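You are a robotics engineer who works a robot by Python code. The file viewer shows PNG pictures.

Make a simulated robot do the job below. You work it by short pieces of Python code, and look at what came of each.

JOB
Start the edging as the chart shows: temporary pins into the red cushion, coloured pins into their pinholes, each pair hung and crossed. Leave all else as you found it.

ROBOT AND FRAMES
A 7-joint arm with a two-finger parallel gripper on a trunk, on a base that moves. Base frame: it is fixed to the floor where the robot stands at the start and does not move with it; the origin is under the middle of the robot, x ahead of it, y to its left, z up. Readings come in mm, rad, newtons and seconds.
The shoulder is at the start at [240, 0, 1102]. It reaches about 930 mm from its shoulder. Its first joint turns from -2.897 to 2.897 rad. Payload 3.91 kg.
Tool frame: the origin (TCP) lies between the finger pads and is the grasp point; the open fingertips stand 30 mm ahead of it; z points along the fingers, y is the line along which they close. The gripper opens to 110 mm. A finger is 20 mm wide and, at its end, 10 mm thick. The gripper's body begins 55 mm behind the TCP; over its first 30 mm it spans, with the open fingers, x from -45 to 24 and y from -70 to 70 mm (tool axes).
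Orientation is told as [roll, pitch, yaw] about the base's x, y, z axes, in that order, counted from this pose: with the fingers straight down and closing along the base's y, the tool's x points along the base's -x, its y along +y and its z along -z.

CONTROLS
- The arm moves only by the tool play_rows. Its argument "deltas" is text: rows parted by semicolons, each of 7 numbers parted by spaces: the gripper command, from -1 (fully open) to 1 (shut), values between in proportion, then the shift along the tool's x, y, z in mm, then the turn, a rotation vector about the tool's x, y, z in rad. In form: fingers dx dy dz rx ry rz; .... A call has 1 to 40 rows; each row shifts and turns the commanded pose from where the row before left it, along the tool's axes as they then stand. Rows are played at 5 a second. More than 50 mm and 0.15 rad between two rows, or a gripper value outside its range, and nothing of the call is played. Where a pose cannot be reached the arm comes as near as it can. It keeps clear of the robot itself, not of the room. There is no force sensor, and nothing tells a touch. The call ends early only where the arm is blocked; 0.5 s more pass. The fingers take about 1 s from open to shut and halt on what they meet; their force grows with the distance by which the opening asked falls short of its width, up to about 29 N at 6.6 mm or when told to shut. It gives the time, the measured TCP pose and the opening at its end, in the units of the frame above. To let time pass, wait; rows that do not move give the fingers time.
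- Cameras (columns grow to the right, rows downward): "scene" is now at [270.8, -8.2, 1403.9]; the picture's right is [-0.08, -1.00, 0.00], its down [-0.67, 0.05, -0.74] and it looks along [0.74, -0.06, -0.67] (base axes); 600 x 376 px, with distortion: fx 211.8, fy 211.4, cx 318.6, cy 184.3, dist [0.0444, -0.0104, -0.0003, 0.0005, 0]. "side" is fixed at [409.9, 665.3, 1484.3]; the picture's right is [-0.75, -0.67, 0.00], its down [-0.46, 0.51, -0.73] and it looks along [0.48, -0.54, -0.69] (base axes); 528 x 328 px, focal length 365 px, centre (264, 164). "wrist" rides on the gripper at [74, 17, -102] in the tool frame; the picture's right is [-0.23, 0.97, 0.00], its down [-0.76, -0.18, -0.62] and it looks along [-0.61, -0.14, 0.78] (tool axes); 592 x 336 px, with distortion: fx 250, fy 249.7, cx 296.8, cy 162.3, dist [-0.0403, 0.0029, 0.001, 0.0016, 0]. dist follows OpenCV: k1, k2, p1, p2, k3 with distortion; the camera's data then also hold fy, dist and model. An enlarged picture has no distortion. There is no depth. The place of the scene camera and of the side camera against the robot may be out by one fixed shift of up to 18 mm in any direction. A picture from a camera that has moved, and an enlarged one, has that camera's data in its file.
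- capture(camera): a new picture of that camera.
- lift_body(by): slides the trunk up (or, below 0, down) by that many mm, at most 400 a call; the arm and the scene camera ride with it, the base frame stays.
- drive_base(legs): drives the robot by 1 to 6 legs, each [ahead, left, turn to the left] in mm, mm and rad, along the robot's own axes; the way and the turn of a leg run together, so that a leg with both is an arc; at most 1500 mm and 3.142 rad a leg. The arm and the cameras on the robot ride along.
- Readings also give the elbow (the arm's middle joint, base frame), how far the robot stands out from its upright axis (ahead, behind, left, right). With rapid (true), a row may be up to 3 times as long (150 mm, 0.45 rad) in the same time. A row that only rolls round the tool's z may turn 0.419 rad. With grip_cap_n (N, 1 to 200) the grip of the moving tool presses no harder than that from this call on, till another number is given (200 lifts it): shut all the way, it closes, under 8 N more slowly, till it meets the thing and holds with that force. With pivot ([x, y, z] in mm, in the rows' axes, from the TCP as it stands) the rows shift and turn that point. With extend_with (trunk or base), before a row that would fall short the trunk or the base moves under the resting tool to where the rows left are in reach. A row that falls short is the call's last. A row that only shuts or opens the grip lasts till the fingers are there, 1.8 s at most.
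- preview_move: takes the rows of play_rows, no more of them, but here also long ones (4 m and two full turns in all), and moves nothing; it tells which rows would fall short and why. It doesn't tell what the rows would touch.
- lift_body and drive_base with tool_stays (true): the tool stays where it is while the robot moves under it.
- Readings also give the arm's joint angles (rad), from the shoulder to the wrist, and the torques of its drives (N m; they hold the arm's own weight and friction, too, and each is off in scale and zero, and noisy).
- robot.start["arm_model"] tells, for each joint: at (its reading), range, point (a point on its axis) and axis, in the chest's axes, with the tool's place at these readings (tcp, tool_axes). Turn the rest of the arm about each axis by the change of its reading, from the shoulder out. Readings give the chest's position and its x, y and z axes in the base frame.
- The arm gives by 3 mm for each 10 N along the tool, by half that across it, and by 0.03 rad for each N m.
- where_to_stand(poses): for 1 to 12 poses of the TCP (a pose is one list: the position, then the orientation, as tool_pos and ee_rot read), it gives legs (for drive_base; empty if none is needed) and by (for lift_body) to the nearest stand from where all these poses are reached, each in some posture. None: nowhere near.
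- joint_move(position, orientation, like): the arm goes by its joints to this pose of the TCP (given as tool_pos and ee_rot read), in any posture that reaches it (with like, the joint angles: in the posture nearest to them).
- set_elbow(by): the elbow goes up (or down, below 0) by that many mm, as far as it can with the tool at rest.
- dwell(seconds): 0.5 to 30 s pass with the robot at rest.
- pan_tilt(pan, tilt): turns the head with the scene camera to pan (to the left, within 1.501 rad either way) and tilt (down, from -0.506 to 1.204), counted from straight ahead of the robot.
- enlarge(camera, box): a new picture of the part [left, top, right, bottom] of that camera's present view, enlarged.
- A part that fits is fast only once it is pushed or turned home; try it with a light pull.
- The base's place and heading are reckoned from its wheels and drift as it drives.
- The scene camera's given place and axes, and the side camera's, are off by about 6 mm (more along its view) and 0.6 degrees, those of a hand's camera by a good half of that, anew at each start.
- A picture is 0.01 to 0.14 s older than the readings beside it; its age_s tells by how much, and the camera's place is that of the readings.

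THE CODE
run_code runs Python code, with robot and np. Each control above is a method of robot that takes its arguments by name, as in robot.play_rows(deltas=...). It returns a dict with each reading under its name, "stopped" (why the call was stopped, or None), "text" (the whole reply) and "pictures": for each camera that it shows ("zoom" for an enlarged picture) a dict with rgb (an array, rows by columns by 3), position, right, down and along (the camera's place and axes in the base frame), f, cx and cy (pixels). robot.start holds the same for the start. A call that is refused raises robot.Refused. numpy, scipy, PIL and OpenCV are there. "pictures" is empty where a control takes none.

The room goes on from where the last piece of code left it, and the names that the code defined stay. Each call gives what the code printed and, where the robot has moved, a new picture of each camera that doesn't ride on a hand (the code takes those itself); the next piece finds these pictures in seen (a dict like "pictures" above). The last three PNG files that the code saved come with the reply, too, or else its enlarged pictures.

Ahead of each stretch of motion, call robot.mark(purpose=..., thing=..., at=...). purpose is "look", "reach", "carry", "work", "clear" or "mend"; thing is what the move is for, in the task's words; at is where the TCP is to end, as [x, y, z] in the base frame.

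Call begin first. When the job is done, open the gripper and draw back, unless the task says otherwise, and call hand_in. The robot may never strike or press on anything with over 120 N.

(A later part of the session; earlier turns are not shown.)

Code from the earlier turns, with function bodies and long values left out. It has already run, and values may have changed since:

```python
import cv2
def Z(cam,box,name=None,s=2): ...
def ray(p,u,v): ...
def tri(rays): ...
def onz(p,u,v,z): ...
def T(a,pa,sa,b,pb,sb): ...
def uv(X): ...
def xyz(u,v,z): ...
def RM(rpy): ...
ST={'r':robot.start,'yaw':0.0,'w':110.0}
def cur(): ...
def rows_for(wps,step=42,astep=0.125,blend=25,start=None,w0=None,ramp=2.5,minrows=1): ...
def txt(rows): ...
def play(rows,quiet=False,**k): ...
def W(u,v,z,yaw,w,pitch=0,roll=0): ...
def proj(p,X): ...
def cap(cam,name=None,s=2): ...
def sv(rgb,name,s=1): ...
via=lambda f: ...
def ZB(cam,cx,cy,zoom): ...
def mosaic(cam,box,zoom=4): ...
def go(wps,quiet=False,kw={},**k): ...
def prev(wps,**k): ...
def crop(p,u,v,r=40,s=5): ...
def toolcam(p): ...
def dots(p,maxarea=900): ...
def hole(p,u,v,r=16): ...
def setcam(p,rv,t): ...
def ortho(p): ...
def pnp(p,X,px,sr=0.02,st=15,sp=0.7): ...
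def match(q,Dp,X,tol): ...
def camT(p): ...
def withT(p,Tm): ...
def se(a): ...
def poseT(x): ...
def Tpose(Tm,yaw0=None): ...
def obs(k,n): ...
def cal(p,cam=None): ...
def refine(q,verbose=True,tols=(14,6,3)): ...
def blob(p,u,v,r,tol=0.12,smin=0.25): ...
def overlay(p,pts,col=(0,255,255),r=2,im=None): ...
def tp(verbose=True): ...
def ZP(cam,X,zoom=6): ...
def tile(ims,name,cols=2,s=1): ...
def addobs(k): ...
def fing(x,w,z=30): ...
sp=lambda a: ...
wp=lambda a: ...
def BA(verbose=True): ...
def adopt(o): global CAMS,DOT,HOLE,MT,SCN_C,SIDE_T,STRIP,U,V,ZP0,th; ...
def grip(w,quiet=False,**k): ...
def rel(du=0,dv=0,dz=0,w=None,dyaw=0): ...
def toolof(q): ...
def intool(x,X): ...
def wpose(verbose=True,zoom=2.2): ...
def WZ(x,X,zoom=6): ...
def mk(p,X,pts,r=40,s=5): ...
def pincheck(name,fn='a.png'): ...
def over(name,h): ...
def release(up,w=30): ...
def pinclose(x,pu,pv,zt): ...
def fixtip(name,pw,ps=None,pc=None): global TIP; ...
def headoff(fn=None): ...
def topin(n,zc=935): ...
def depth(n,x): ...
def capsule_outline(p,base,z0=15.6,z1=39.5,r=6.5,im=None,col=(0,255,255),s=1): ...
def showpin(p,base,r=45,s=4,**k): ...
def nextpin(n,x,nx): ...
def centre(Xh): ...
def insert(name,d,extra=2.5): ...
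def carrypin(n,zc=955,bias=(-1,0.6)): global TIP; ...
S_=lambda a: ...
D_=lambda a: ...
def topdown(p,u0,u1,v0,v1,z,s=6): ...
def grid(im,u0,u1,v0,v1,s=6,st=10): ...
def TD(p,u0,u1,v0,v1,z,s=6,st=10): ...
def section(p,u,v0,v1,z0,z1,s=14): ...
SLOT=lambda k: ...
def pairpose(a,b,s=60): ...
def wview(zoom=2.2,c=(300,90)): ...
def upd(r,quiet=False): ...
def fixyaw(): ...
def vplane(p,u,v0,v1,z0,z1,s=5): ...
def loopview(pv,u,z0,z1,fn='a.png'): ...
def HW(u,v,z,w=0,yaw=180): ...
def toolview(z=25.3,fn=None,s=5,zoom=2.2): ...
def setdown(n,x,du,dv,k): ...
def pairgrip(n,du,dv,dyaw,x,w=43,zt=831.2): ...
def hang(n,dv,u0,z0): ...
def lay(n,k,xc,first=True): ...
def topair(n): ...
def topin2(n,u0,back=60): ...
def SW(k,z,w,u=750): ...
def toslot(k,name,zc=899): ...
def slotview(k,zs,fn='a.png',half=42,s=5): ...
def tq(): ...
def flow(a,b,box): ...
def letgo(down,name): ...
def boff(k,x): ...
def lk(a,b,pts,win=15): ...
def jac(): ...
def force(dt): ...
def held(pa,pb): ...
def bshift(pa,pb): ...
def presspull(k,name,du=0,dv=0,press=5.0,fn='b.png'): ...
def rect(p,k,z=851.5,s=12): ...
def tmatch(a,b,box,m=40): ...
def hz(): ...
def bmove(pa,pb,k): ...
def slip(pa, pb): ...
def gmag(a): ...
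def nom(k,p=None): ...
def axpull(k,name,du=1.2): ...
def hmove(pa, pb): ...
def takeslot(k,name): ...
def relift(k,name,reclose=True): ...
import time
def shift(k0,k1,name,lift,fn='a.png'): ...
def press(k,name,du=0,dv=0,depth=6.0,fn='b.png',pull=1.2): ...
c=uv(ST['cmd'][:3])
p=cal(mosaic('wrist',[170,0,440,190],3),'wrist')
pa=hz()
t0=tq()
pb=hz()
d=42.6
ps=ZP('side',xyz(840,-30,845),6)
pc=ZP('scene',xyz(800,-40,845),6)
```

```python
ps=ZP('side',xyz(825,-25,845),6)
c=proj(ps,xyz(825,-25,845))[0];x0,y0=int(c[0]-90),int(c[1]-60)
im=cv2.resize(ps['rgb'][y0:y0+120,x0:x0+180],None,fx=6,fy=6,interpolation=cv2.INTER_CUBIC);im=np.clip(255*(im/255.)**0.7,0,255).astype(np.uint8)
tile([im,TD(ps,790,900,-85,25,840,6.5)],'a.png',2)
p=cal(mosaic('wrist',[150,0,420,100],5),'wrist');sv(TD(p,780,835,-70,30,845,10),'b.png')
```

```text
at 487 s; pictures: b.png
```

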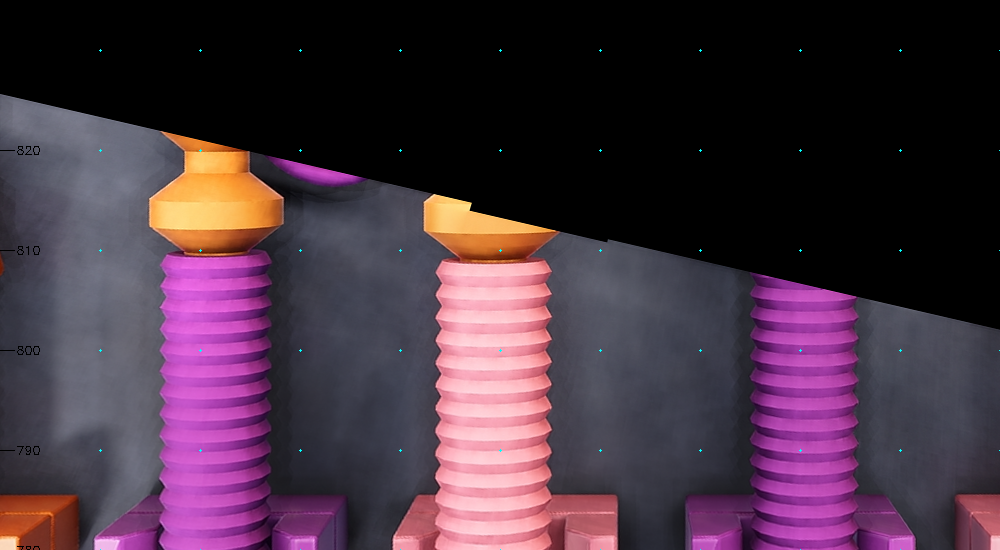

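View /workdir/runs/start0/a.png

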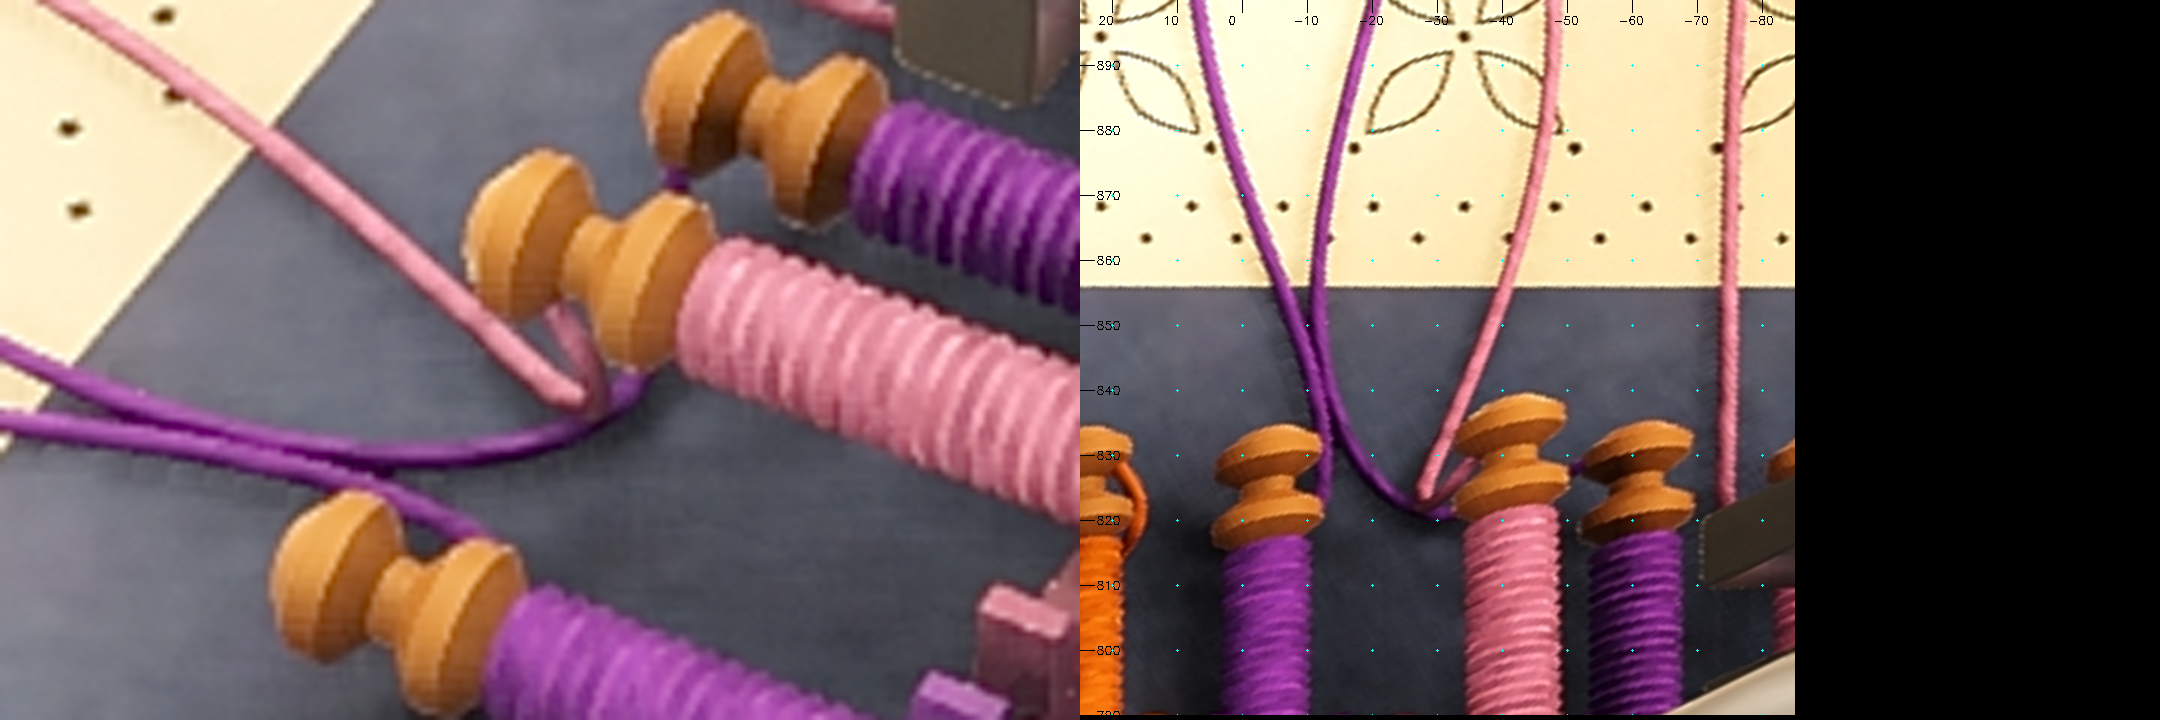

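```python
def press(k,name,du=0,dv=0,depth=5.5,fn='b.png',pull=1.2,adapt=False):
    robot.mark(purpose='work',thing=name+': press till it clicks',at=list(xyz(750,SLOT(k),ST['z0']-2)))
    h=ST['cmd'][2]-ST['z0'];t0=ST['tq0']
    go(([rel(du,dv,-3)] if h>6 else [])+[rel(du,dv,-h-depth)],blend=2,step=6,ramp=1.5,quiet=True);F1=force(tq()-t0);pa=hz()
    if adapt:
        depth=min(depth,-F1[2]/2.7);print('real depth %.1f'%depth)
        if depth<3.5: print('shallow',F1,nom(k,pa));return False
    robot.mark(purpose='work',thing=name+': light pull to check the clip',at=list(ST['cmd'][:3]+xyz(pull,0,depth-1.0)))
    d=depth-1.0;R=RM(ST['cmd'][3:]);rows=[[1,*(R.T@w),0,0,0] for w in (xyz(0,0,0.6*d),xyz(pull*0.3,0,0.4*d),xyz(pull*0.7,0,0))]
    play(rows,True);ST['cmd'][:3]+=xyz(pull,0,d);F2=force(tq()-t0);pb=hz()
    a,b=nom(k,pa)[0],nom(k,pb)[0];print(name,'F',F1.round(1),'pressed',a.round(2),'| F',F2.round(1),'pulled',b.round(2))
    ST['pp']=[pa,pb]
    if b[0]-a[0]>0.4 and abs(b[0])>0.25: print('NOT HELD');tile([rect(q,k)[:,200:880] for q in ST['pp']],fn,2);return False
    robot.mark(purpose='clear',thing=name,at=list(ST['cmd'][:3]))
    grip(17,True);c0=nom(k)[0];time.sleep(0.7);pc=hz();c=nom(k,pc);ST['pp'].append(pc);hm=hmove(pb,pc)
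    print('released',c0.round(2),c[0].round(2),c[1],c[2],'hand sprang',hm.round(2))
    tile([rect(q,k)[:,240:840] for q in ST['pp']],fn,3)
    return np.abs(c[0]).max()<0.22
print(press(10,'left pink bobbin',du=-0.9,dv=-0.35,depth=5.5,adapt=True))
ps=ZP('side',xyz(840,-30,845),6);sv(ps['rgb'],'a.png',2.5)
```

```text
real depth 5.5
left pink bobbin F [ -2.2  -0.8 -14.7] pressed [0.23 0.01] | F [ 0.2  1.2 -3.1] pulled [0.24 0.02]
released [0.16 0.19] [0.16 0.2 ] [0.82 0.93 0.88] [-2.2  0.3] hand sprang [0.58 0.77]
True
at 490 s; pictures: scene, side, b.png, a.png
```

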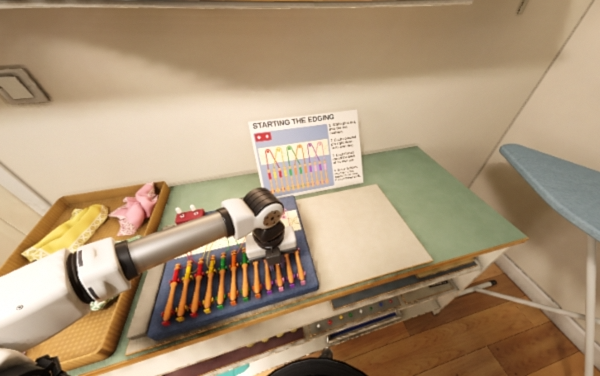

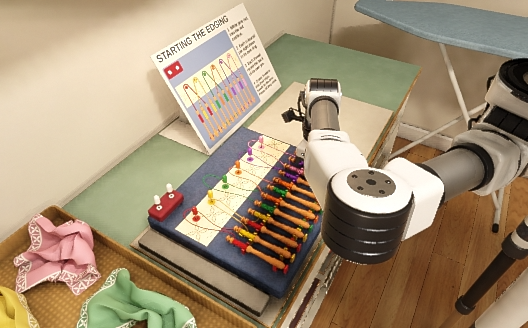

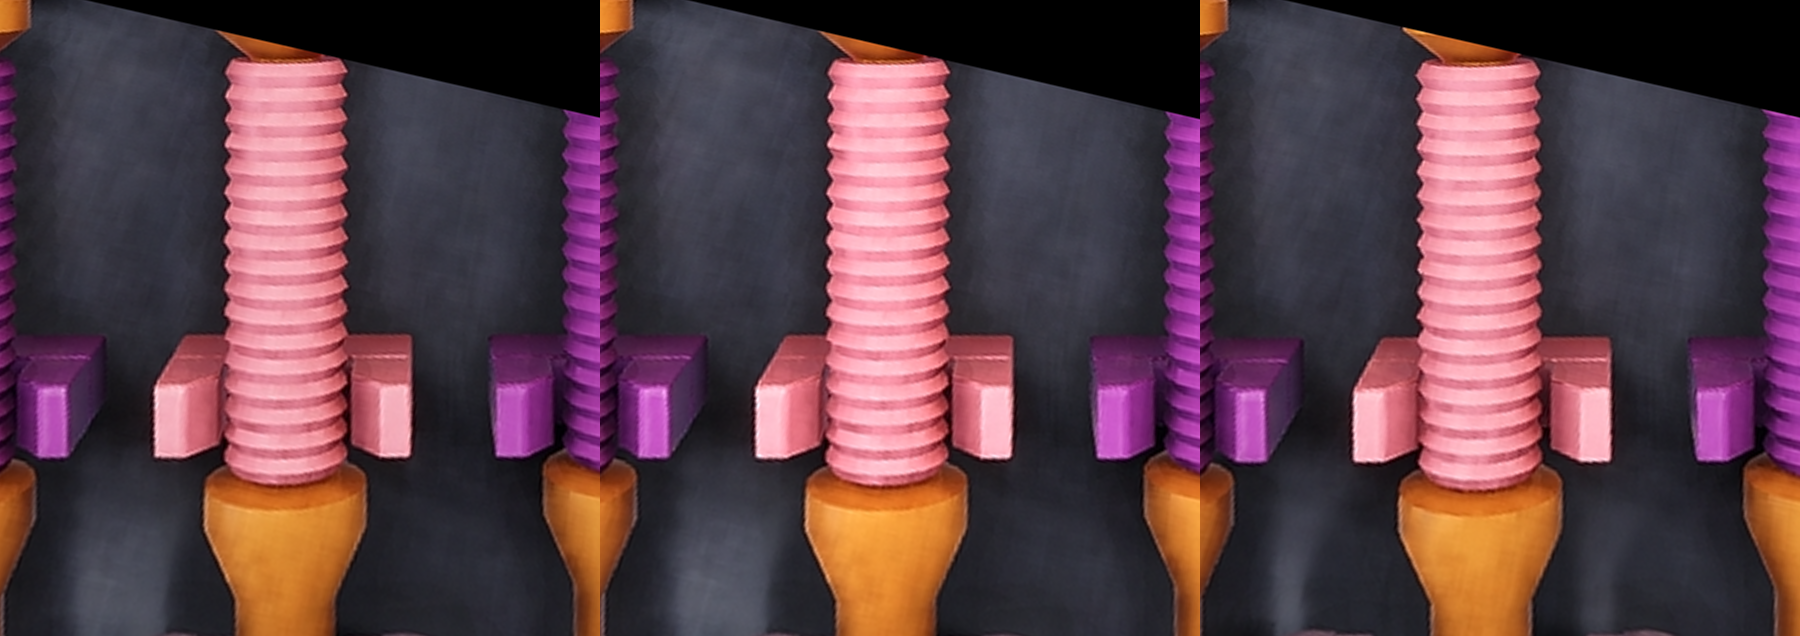

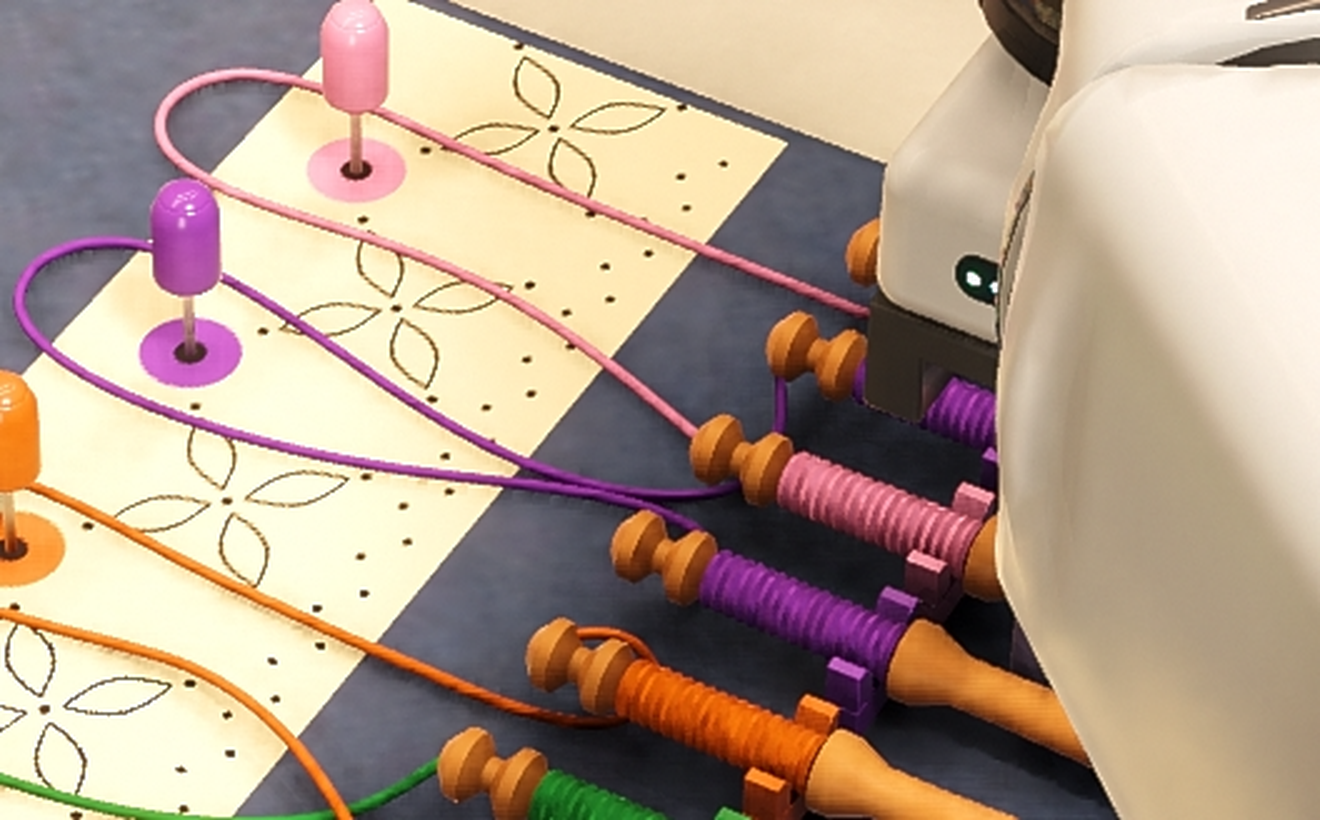

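```python
print('now',nom(10)[0].round(2))
robot.mark(purpose='work',thing='left pink bobbin: light pull to check the clip',at=list(ST['cmd'][:3]))
r=grip(0,True);ST['z0']=ST['cmd'][2];ST['tq0']=tq();print(r['grip_width'])
ok=axpull(10,'left pink bobbin',-1.2);print(ok,hmove(*ST['pp']).round(2))
tile([rect(q,10)[:,100:980] for q in ST['pp']],'b.png',2)
```

```text
now [0.16 0.19]
8.2
left pink bobbin before [-0.01  0.08] pulled [-0.04  0.08] dF [-2.4  0.2  0.1]
True [-0.01 -0.01]
at 491 s; pictures: scene, side, b.png
```

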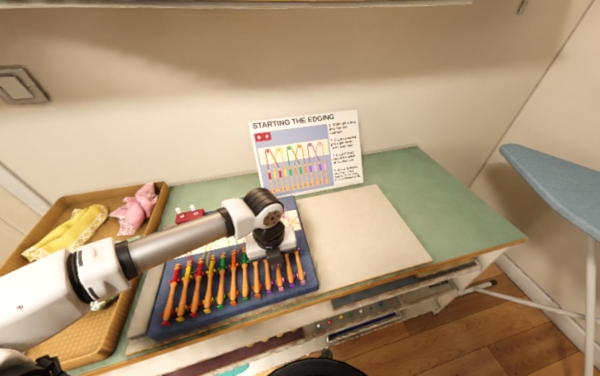

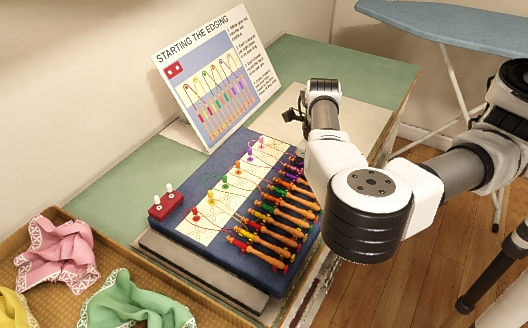

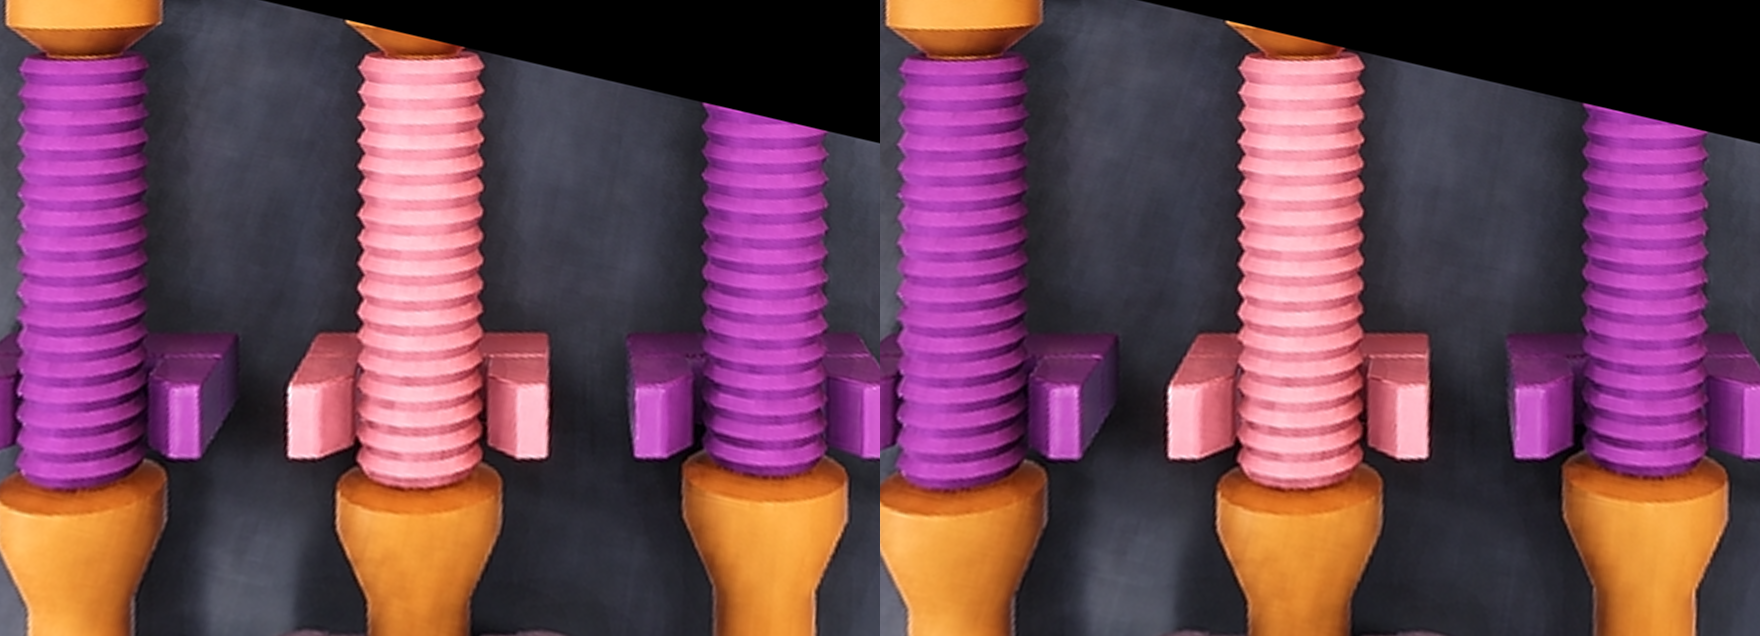

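```python
robot.mark(purpose='clear',thing='left pink bobbin',at=list(ST['cmd'][:3]))
grip(17,True);q=hz();n=nom(10,q)[0];print('open',n.round(2),'hand moved on release',hmove(ST['pp'][1],q).round(2))
if np.abs(n).max()<0.13:
    takeslot(11,'right purple bobbin');sv(rect(hz(),11),'a.png')
```

```text
open [-0.02 -0.04] hand moved on release [-0.98  0.4 ]
true uv [749.18 -49.32 875.92] rpy mrad [-2.15 -9.21] yaw 179.82 | true-cmd [-1.12 -2.12  0.62] [-2.15 -9.21 -3.12]
bobbin y in tool 0.05 width 8.5
as it lies [ 0.94 -0.35]
w 7.7
gripped [ 0.42 -0.07]
at 494 s; pictures: scene, side, a.png
```

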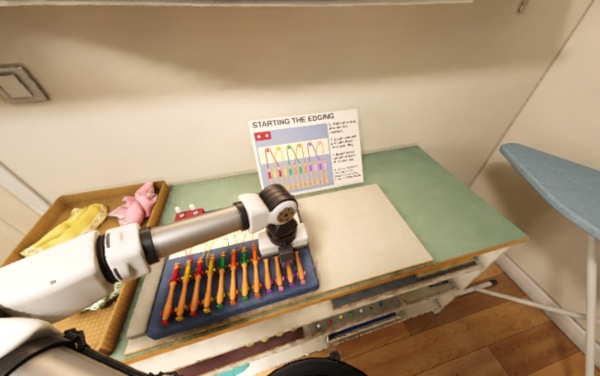

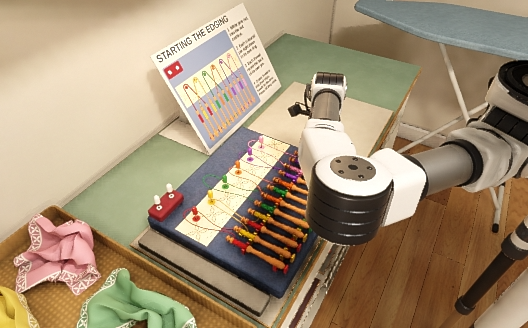

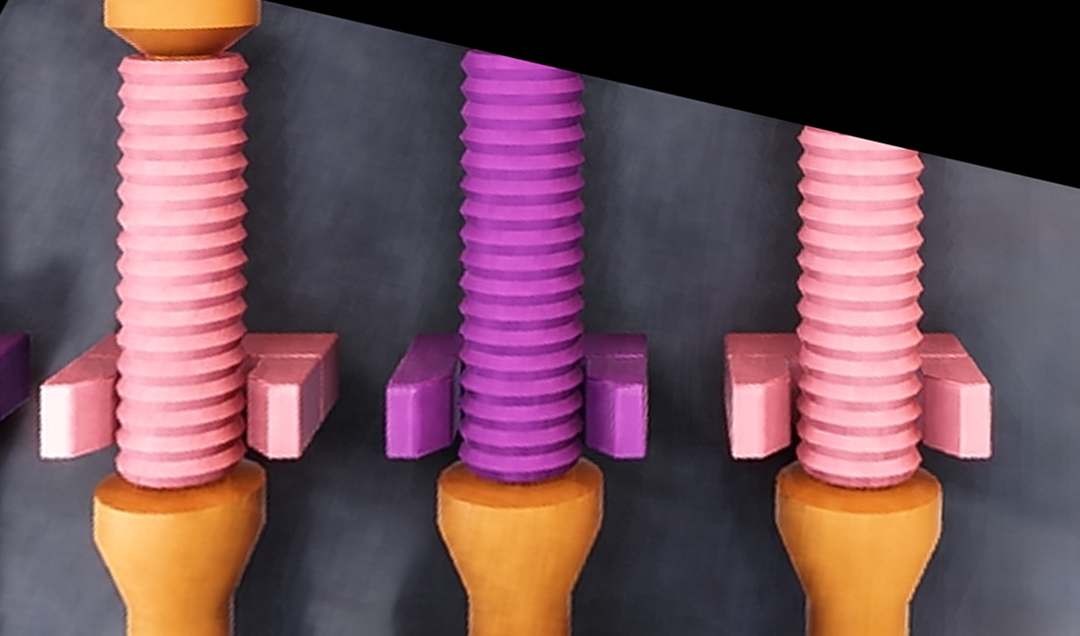

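```python
print(press(11,'right purple bobbin',du=-0.3,depth=5.0))
```

```text
right purple bobbin F [ -0.2  -0.6 -14.1] pressed [ 0.27 -0.08] | F [ 2.2  1.  -6. ] pulled [ 0.35 -0.07]
released [ 0.02 -0.02] [ 0.02 -0.02] [0.89 0.93 0.88] [ 2.7 -0.9] hand sprang [2.99 0.33]
True
at 497 s; pictures: scene, side, b.png
```

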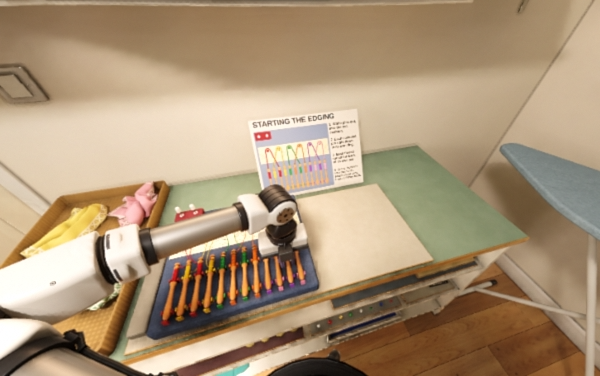

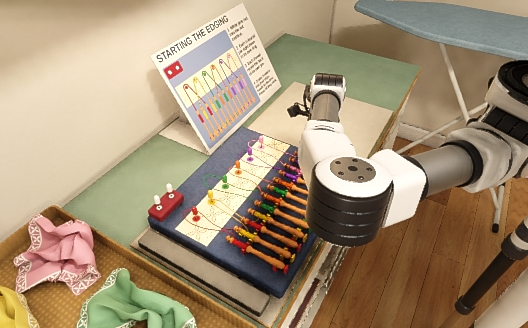

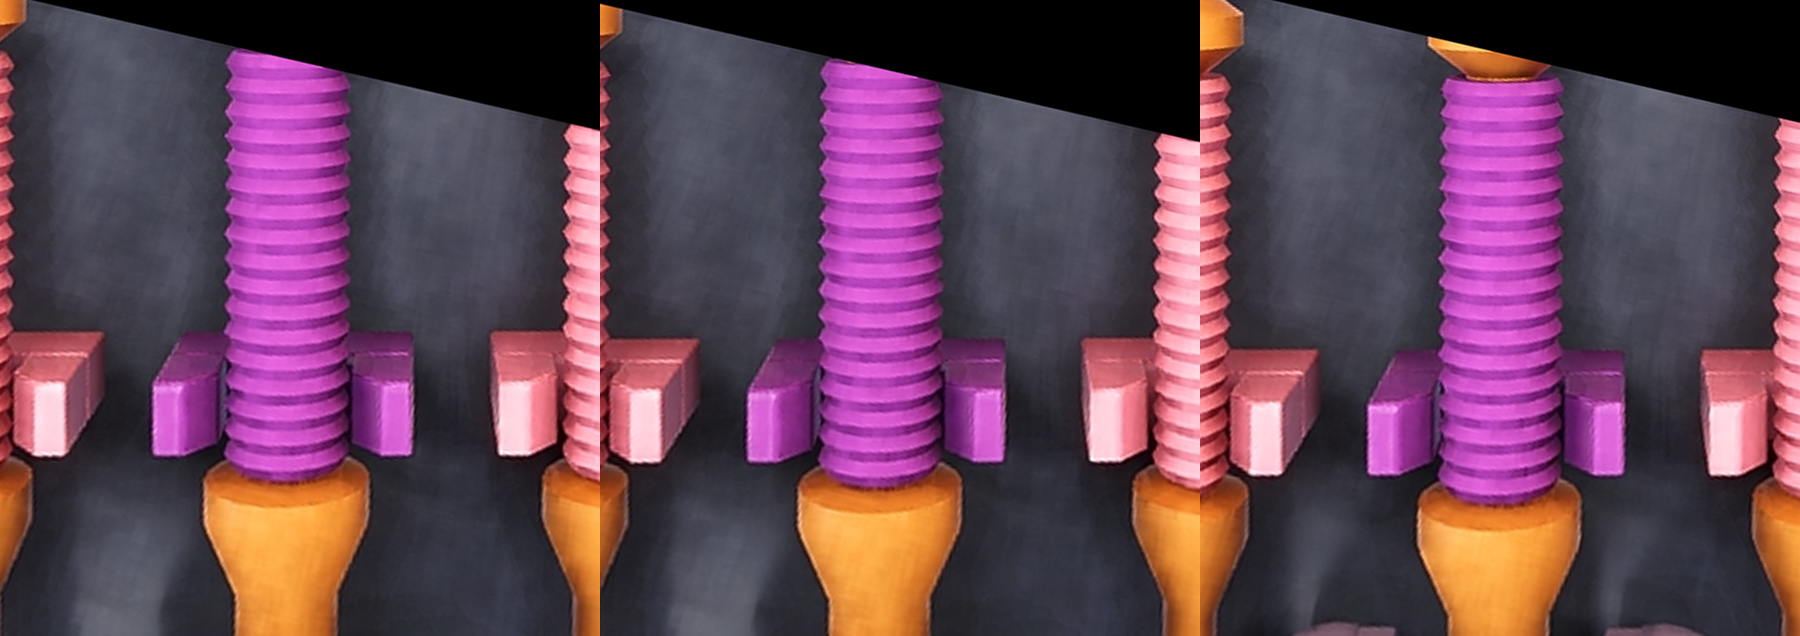

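```python
takeslot(12,'right pink bobbin')
print(press(12,'right pink bobbin',du=-ST['off'][0]*0.7,depth=5.0))
```

```text
true uv [749.4  -78.4  873.55] rpy mrad [ 2.55 -2.6 ] yaw 179.84 | true-cmd [-0.9  -3.17 -1.75] [ 2.55 -2.6  -2.81]
bobbin y in tool -0.35 width 9.4
as it lies [ 0.05 -0.04]
w 8.1
gripped [0.05 0.02]
right pink bobbin F [  0.2  -0.6 -10.3] pressed [ 0.73 -0.09] | F [ 0.9 -0.4 -0.9] pulled [ 1.3  -0.26]
NOT HELD
False
at 501 s; pictures: scene, side, b.png
```

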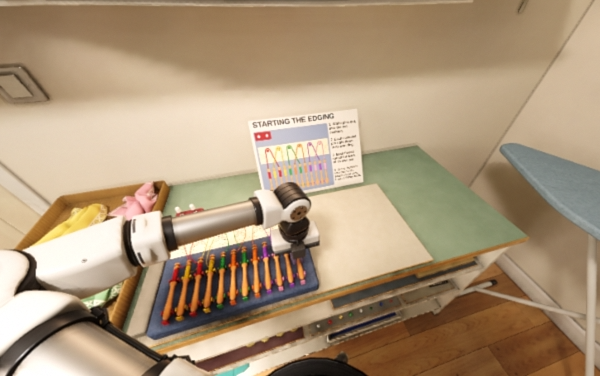

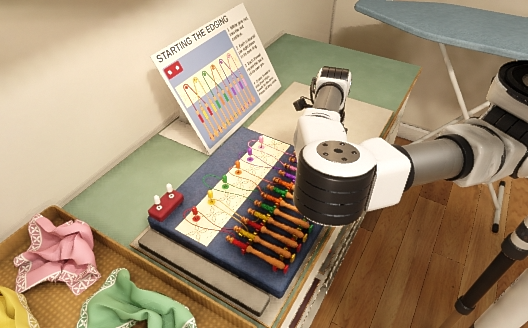

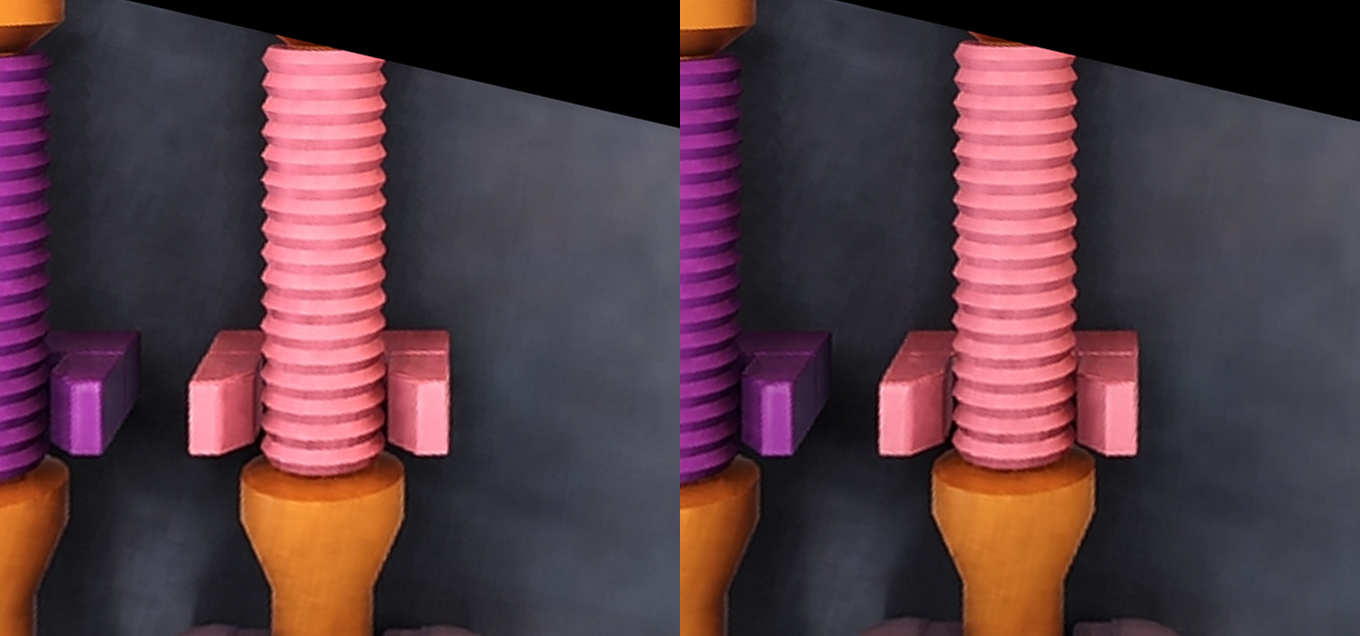

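```python
robot.mark(purpose='mend',thing='right pink bobbin: lift clear of its clip',at=list(xyz(750,SLOT(12),888)))
go([rel(-1.5,0.1,ST['z0']+13-ST['cmd'][2])],step=10,ramp=1.5,quiet=True);ST['tq0']=(ST['tq0']+tq())/2
print(press(12,'right pink bobbin',depth=4.5))
```

```text
right pink bobbin F [  0.9  -0.9 -11.6] pressed [ 0.39 -0.29] | F [ 3.9  1.  -1.5] pulled [ 0.4  -0.27]
released [-0.08 -0.04] [-0.08 -0.04] [0.89 0.94 0.9 ] [-0.8 -0.5] hand sprang [1.71 1.07]
True
at 504 s; pictures: scene, side, b.png
```

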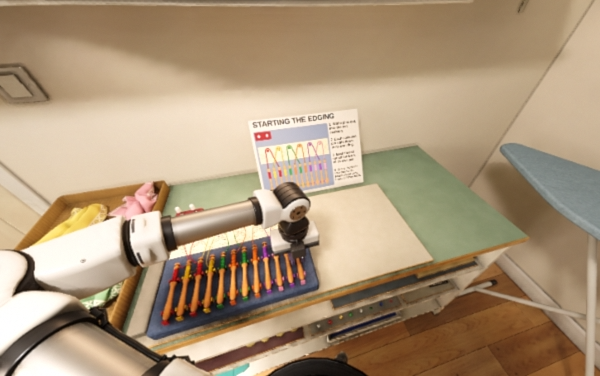

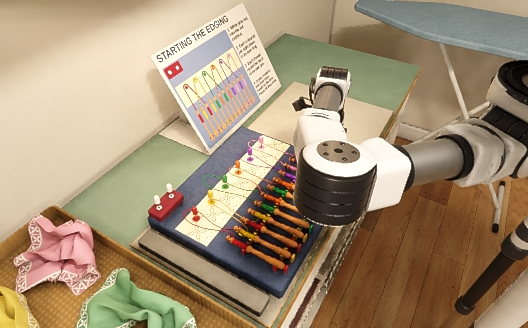

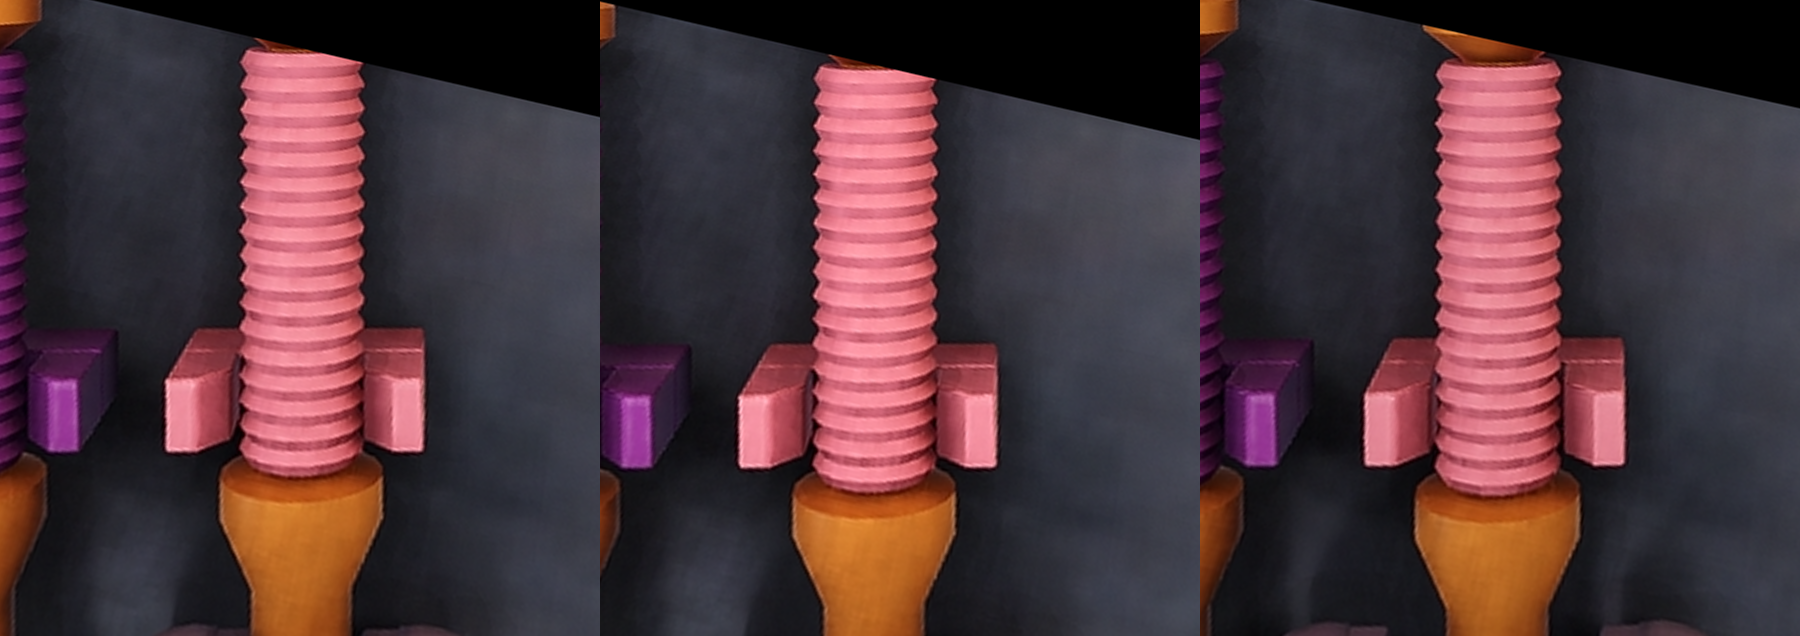

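```python
c=uv(ST['cmd'][:3]);robot.mark(purpose='clear',thing='hand clear of the pillow',at=list(xyz(740,-60,1030)))
go([W(c[0],c[1],915,180,17),W(740,-60,1030,180,110)],blend=12,step=30,ramp=2,quiet=True)
print(ST['r']['grip_width'],ST['r']['tool_pos'],ST['r']['stopped'])
ps=ZP('side',xyz(850,80,845),2.6);pc=ZP('scene',xyz(850,80,845),3.2);tile([ps,pc],'a.png',2,1.7)
pw=cap('wrist');sv(pw['rgb'],'b.png',2)
```

```text
110.1 [736.2, 86.8, 1030.1] None
at 506 s; pictures: scene, side, b.png
```

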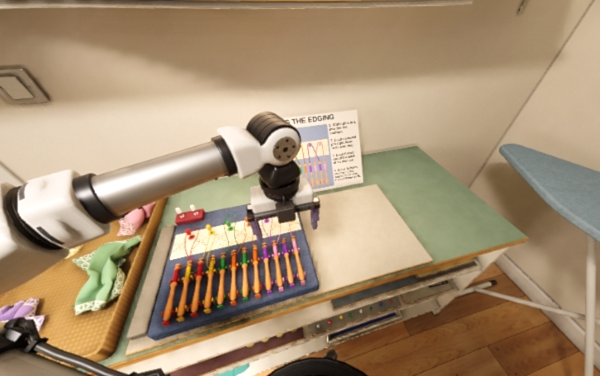

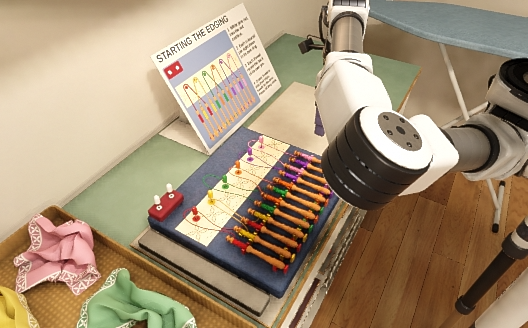

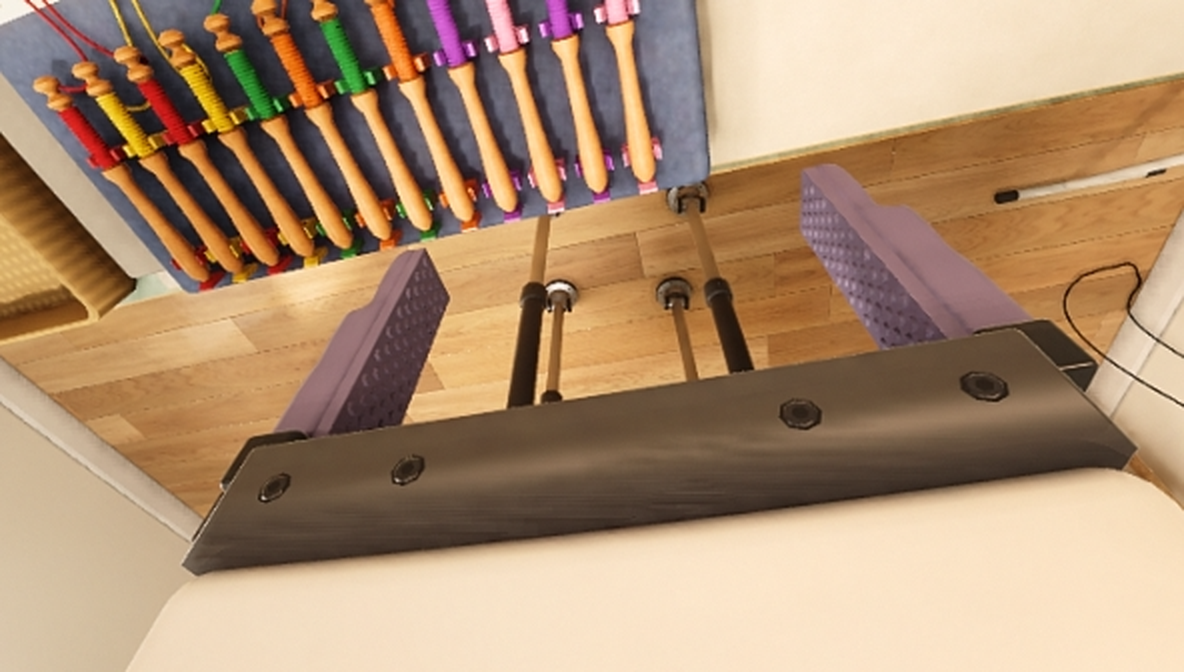

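```python
ps=cal(mosaic('side',[135,115,345,290],5),'side');sv(ps['rgb'],'a.png',1.5 if ps['rgb'].shape[1]<1200 else 1)
pw=cal(mosaic('wrist',[5,0,350,150],6),'wrist');sv(TD(pw,685,835,-100,250,851.5,5),'b.png')
sv(ZP('side',xyz(1075,20,940),3.2)['rgb'],'c.png',2.5)
```

```text
at 506 s; pictures: a.png, b.png, c.png
```

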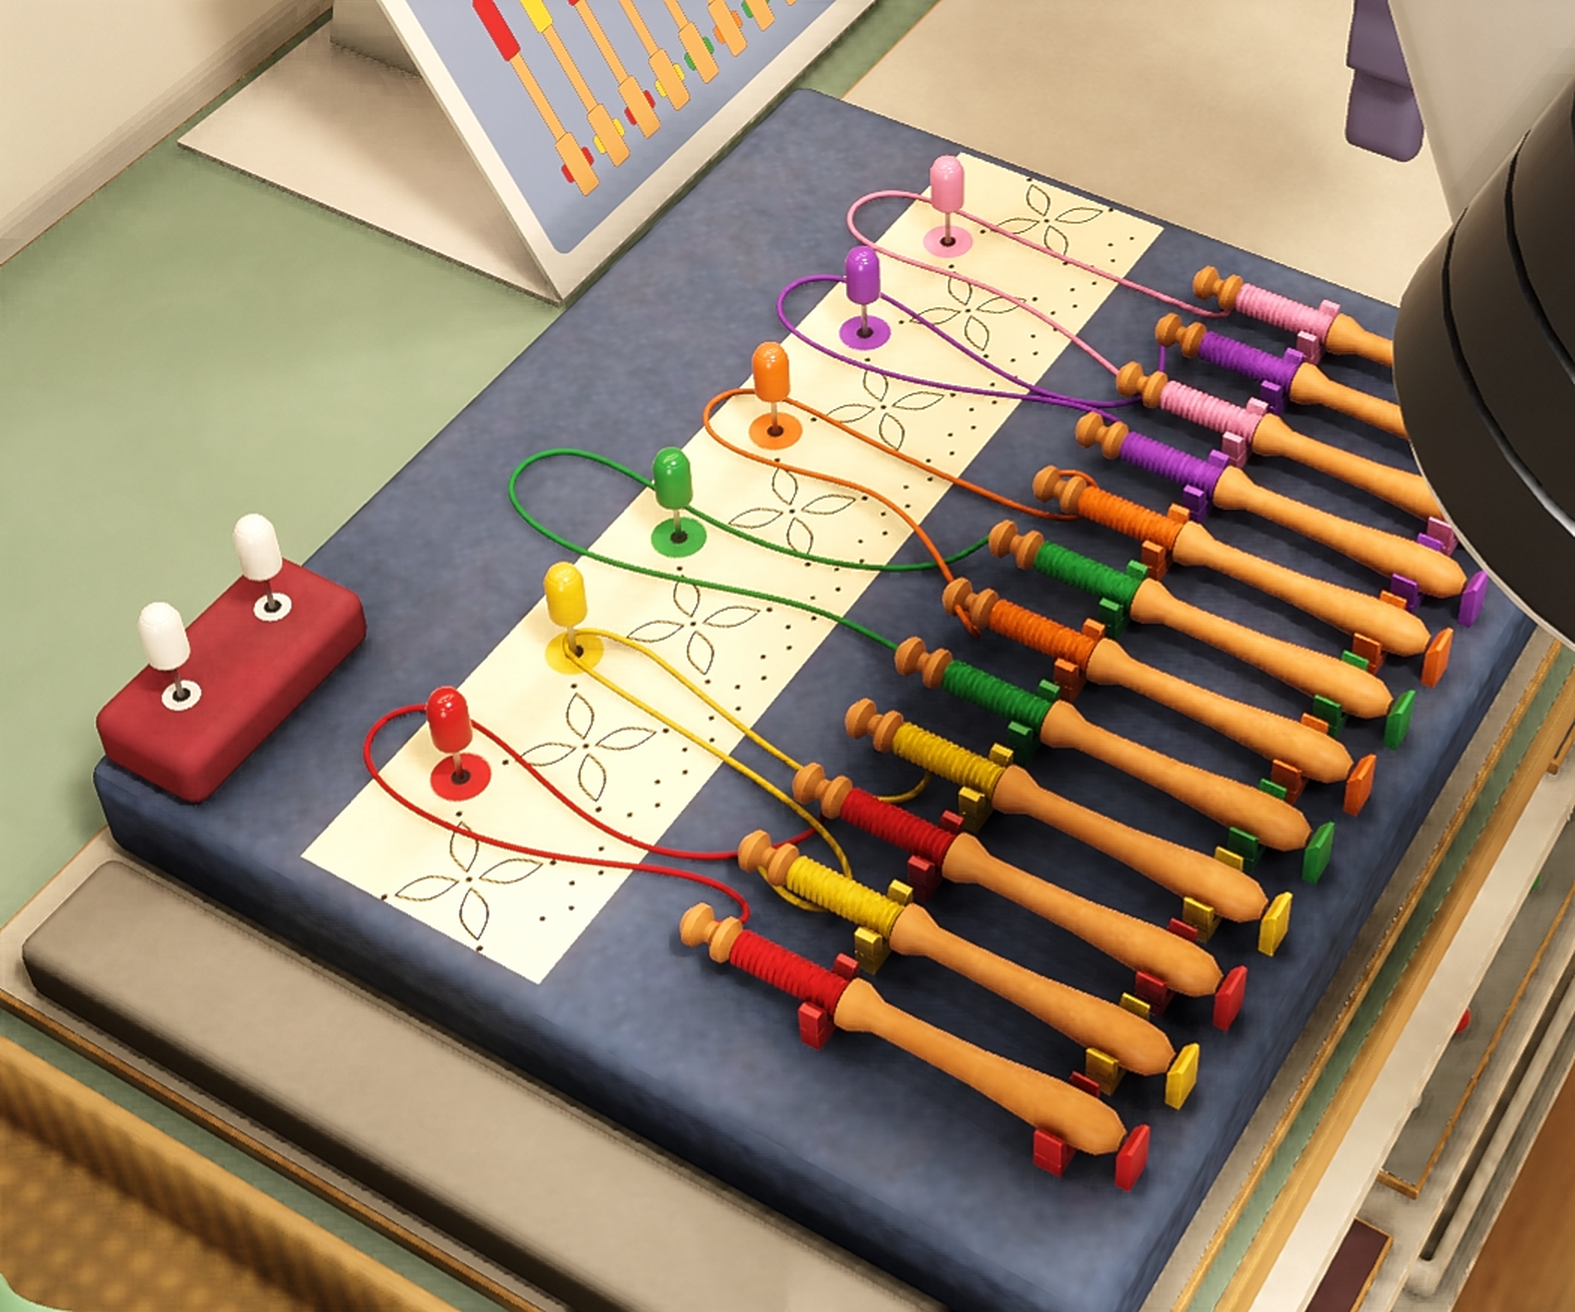

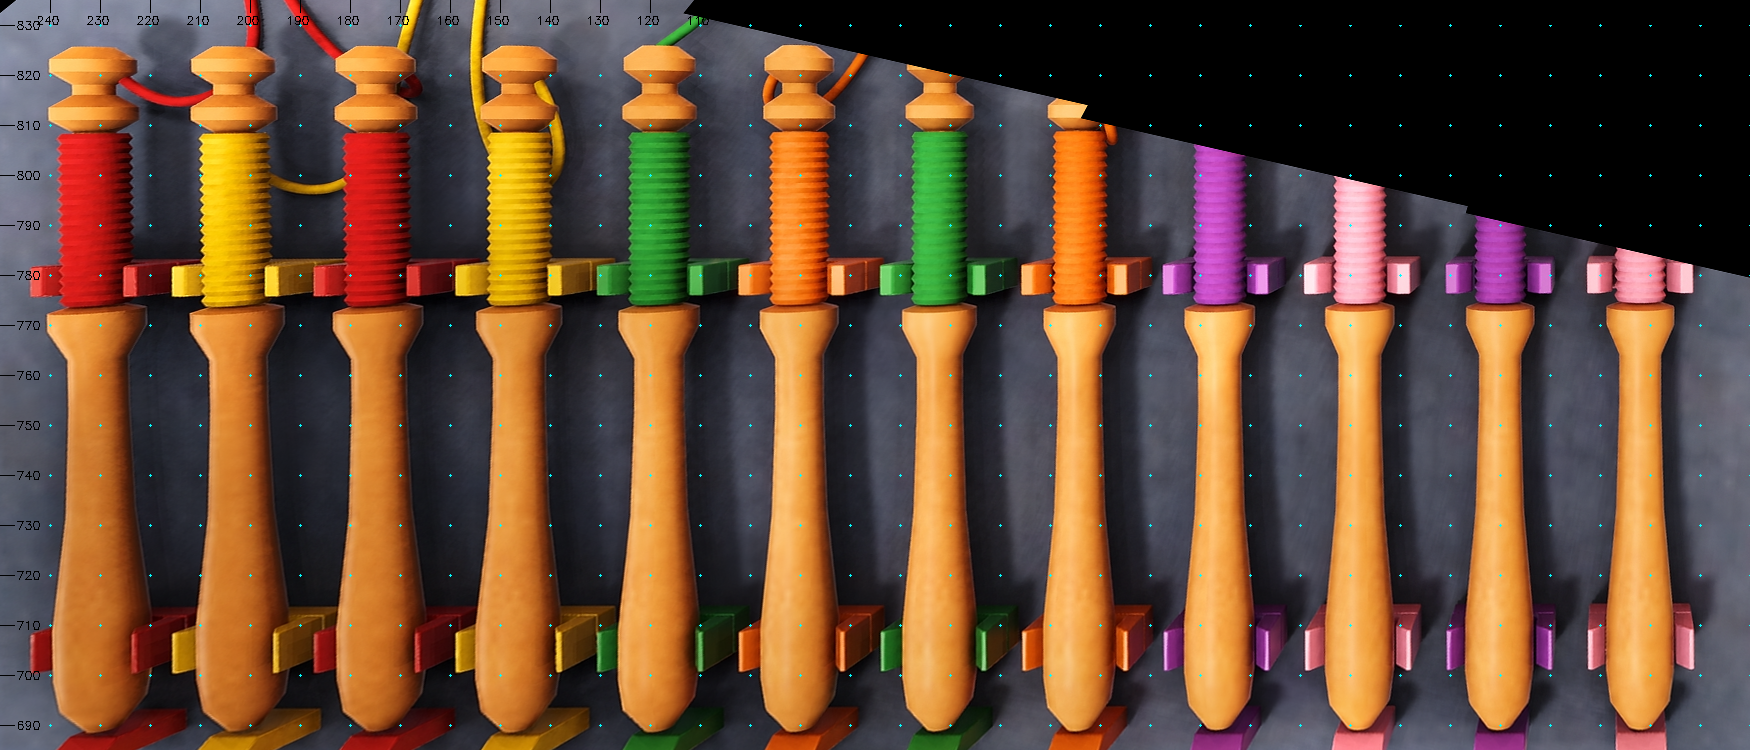

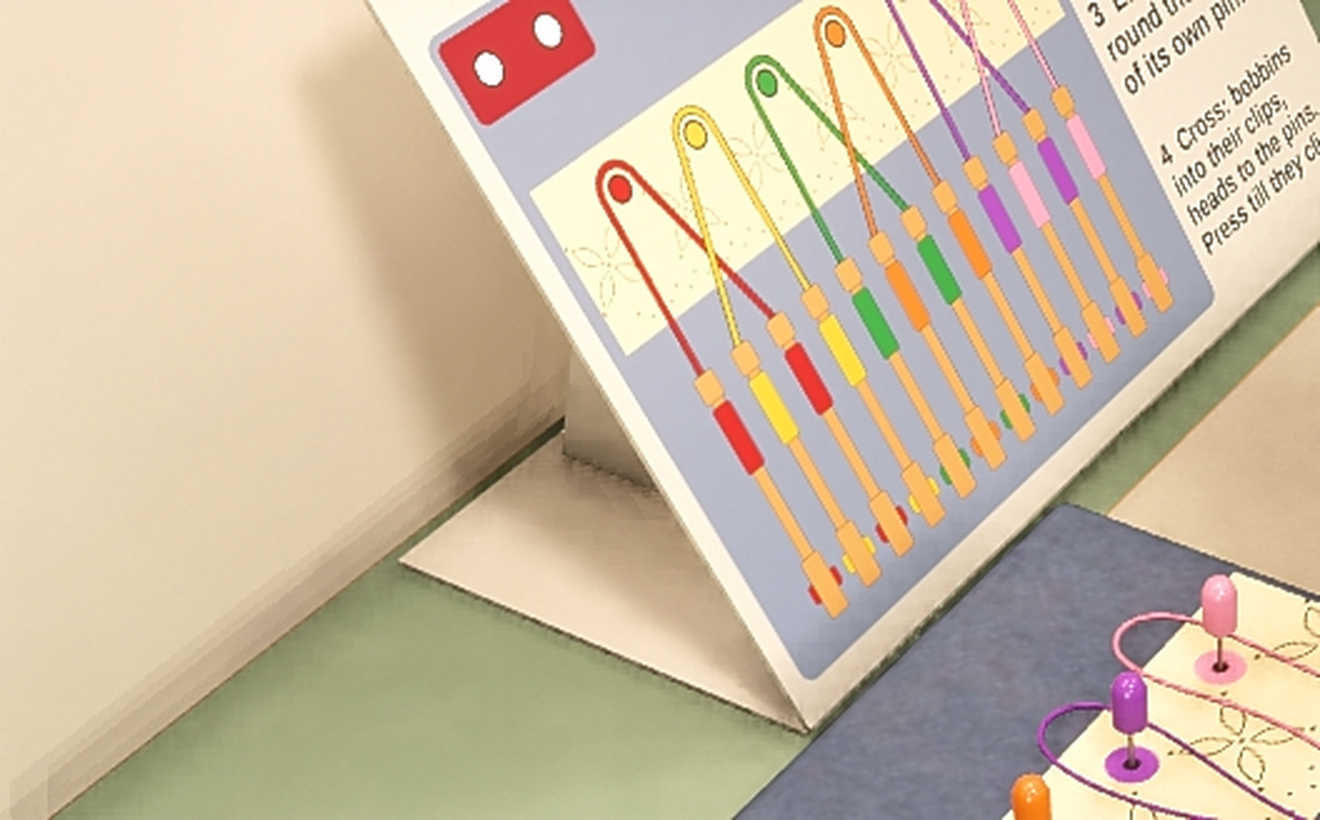

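```python
def cz(cam,X,hw=45,s=6,g=0.8):
    q=ZP(cam,X,6);c=proj(q,X)[0];x0,y0=max(int(c[0]-hw),0),max(int(c[1]-hw),0)
    im=cv2.resize(q['rgb'][y0:y0+2*hw,x0:x0+2*hw],None,fx=s,fy=s,interpolation=cv2.INTER_CUBIC);return np.clip(255*(im/255.)**g,0,255).astype(np.uint8)
Y=xyz(920,160.8,846)
tile([cz('side',Y,50,8,1.3),cz('scene',Y,50,8,1.3)],'a.png',2)
tile([cz(c,X,60,5) for c in ('side','scene') for X in (xyz(820,190,843),xyz(838,78,843),xyz(822,-28,843))],'b.png',3)
pc=cal(mosaic('scene',[150,195,330,330],6),'scene');sv(pc['rgb'],'c.png',1.5)
```

```text
at 506 s; pictures: a.png, b.png, c.png
```

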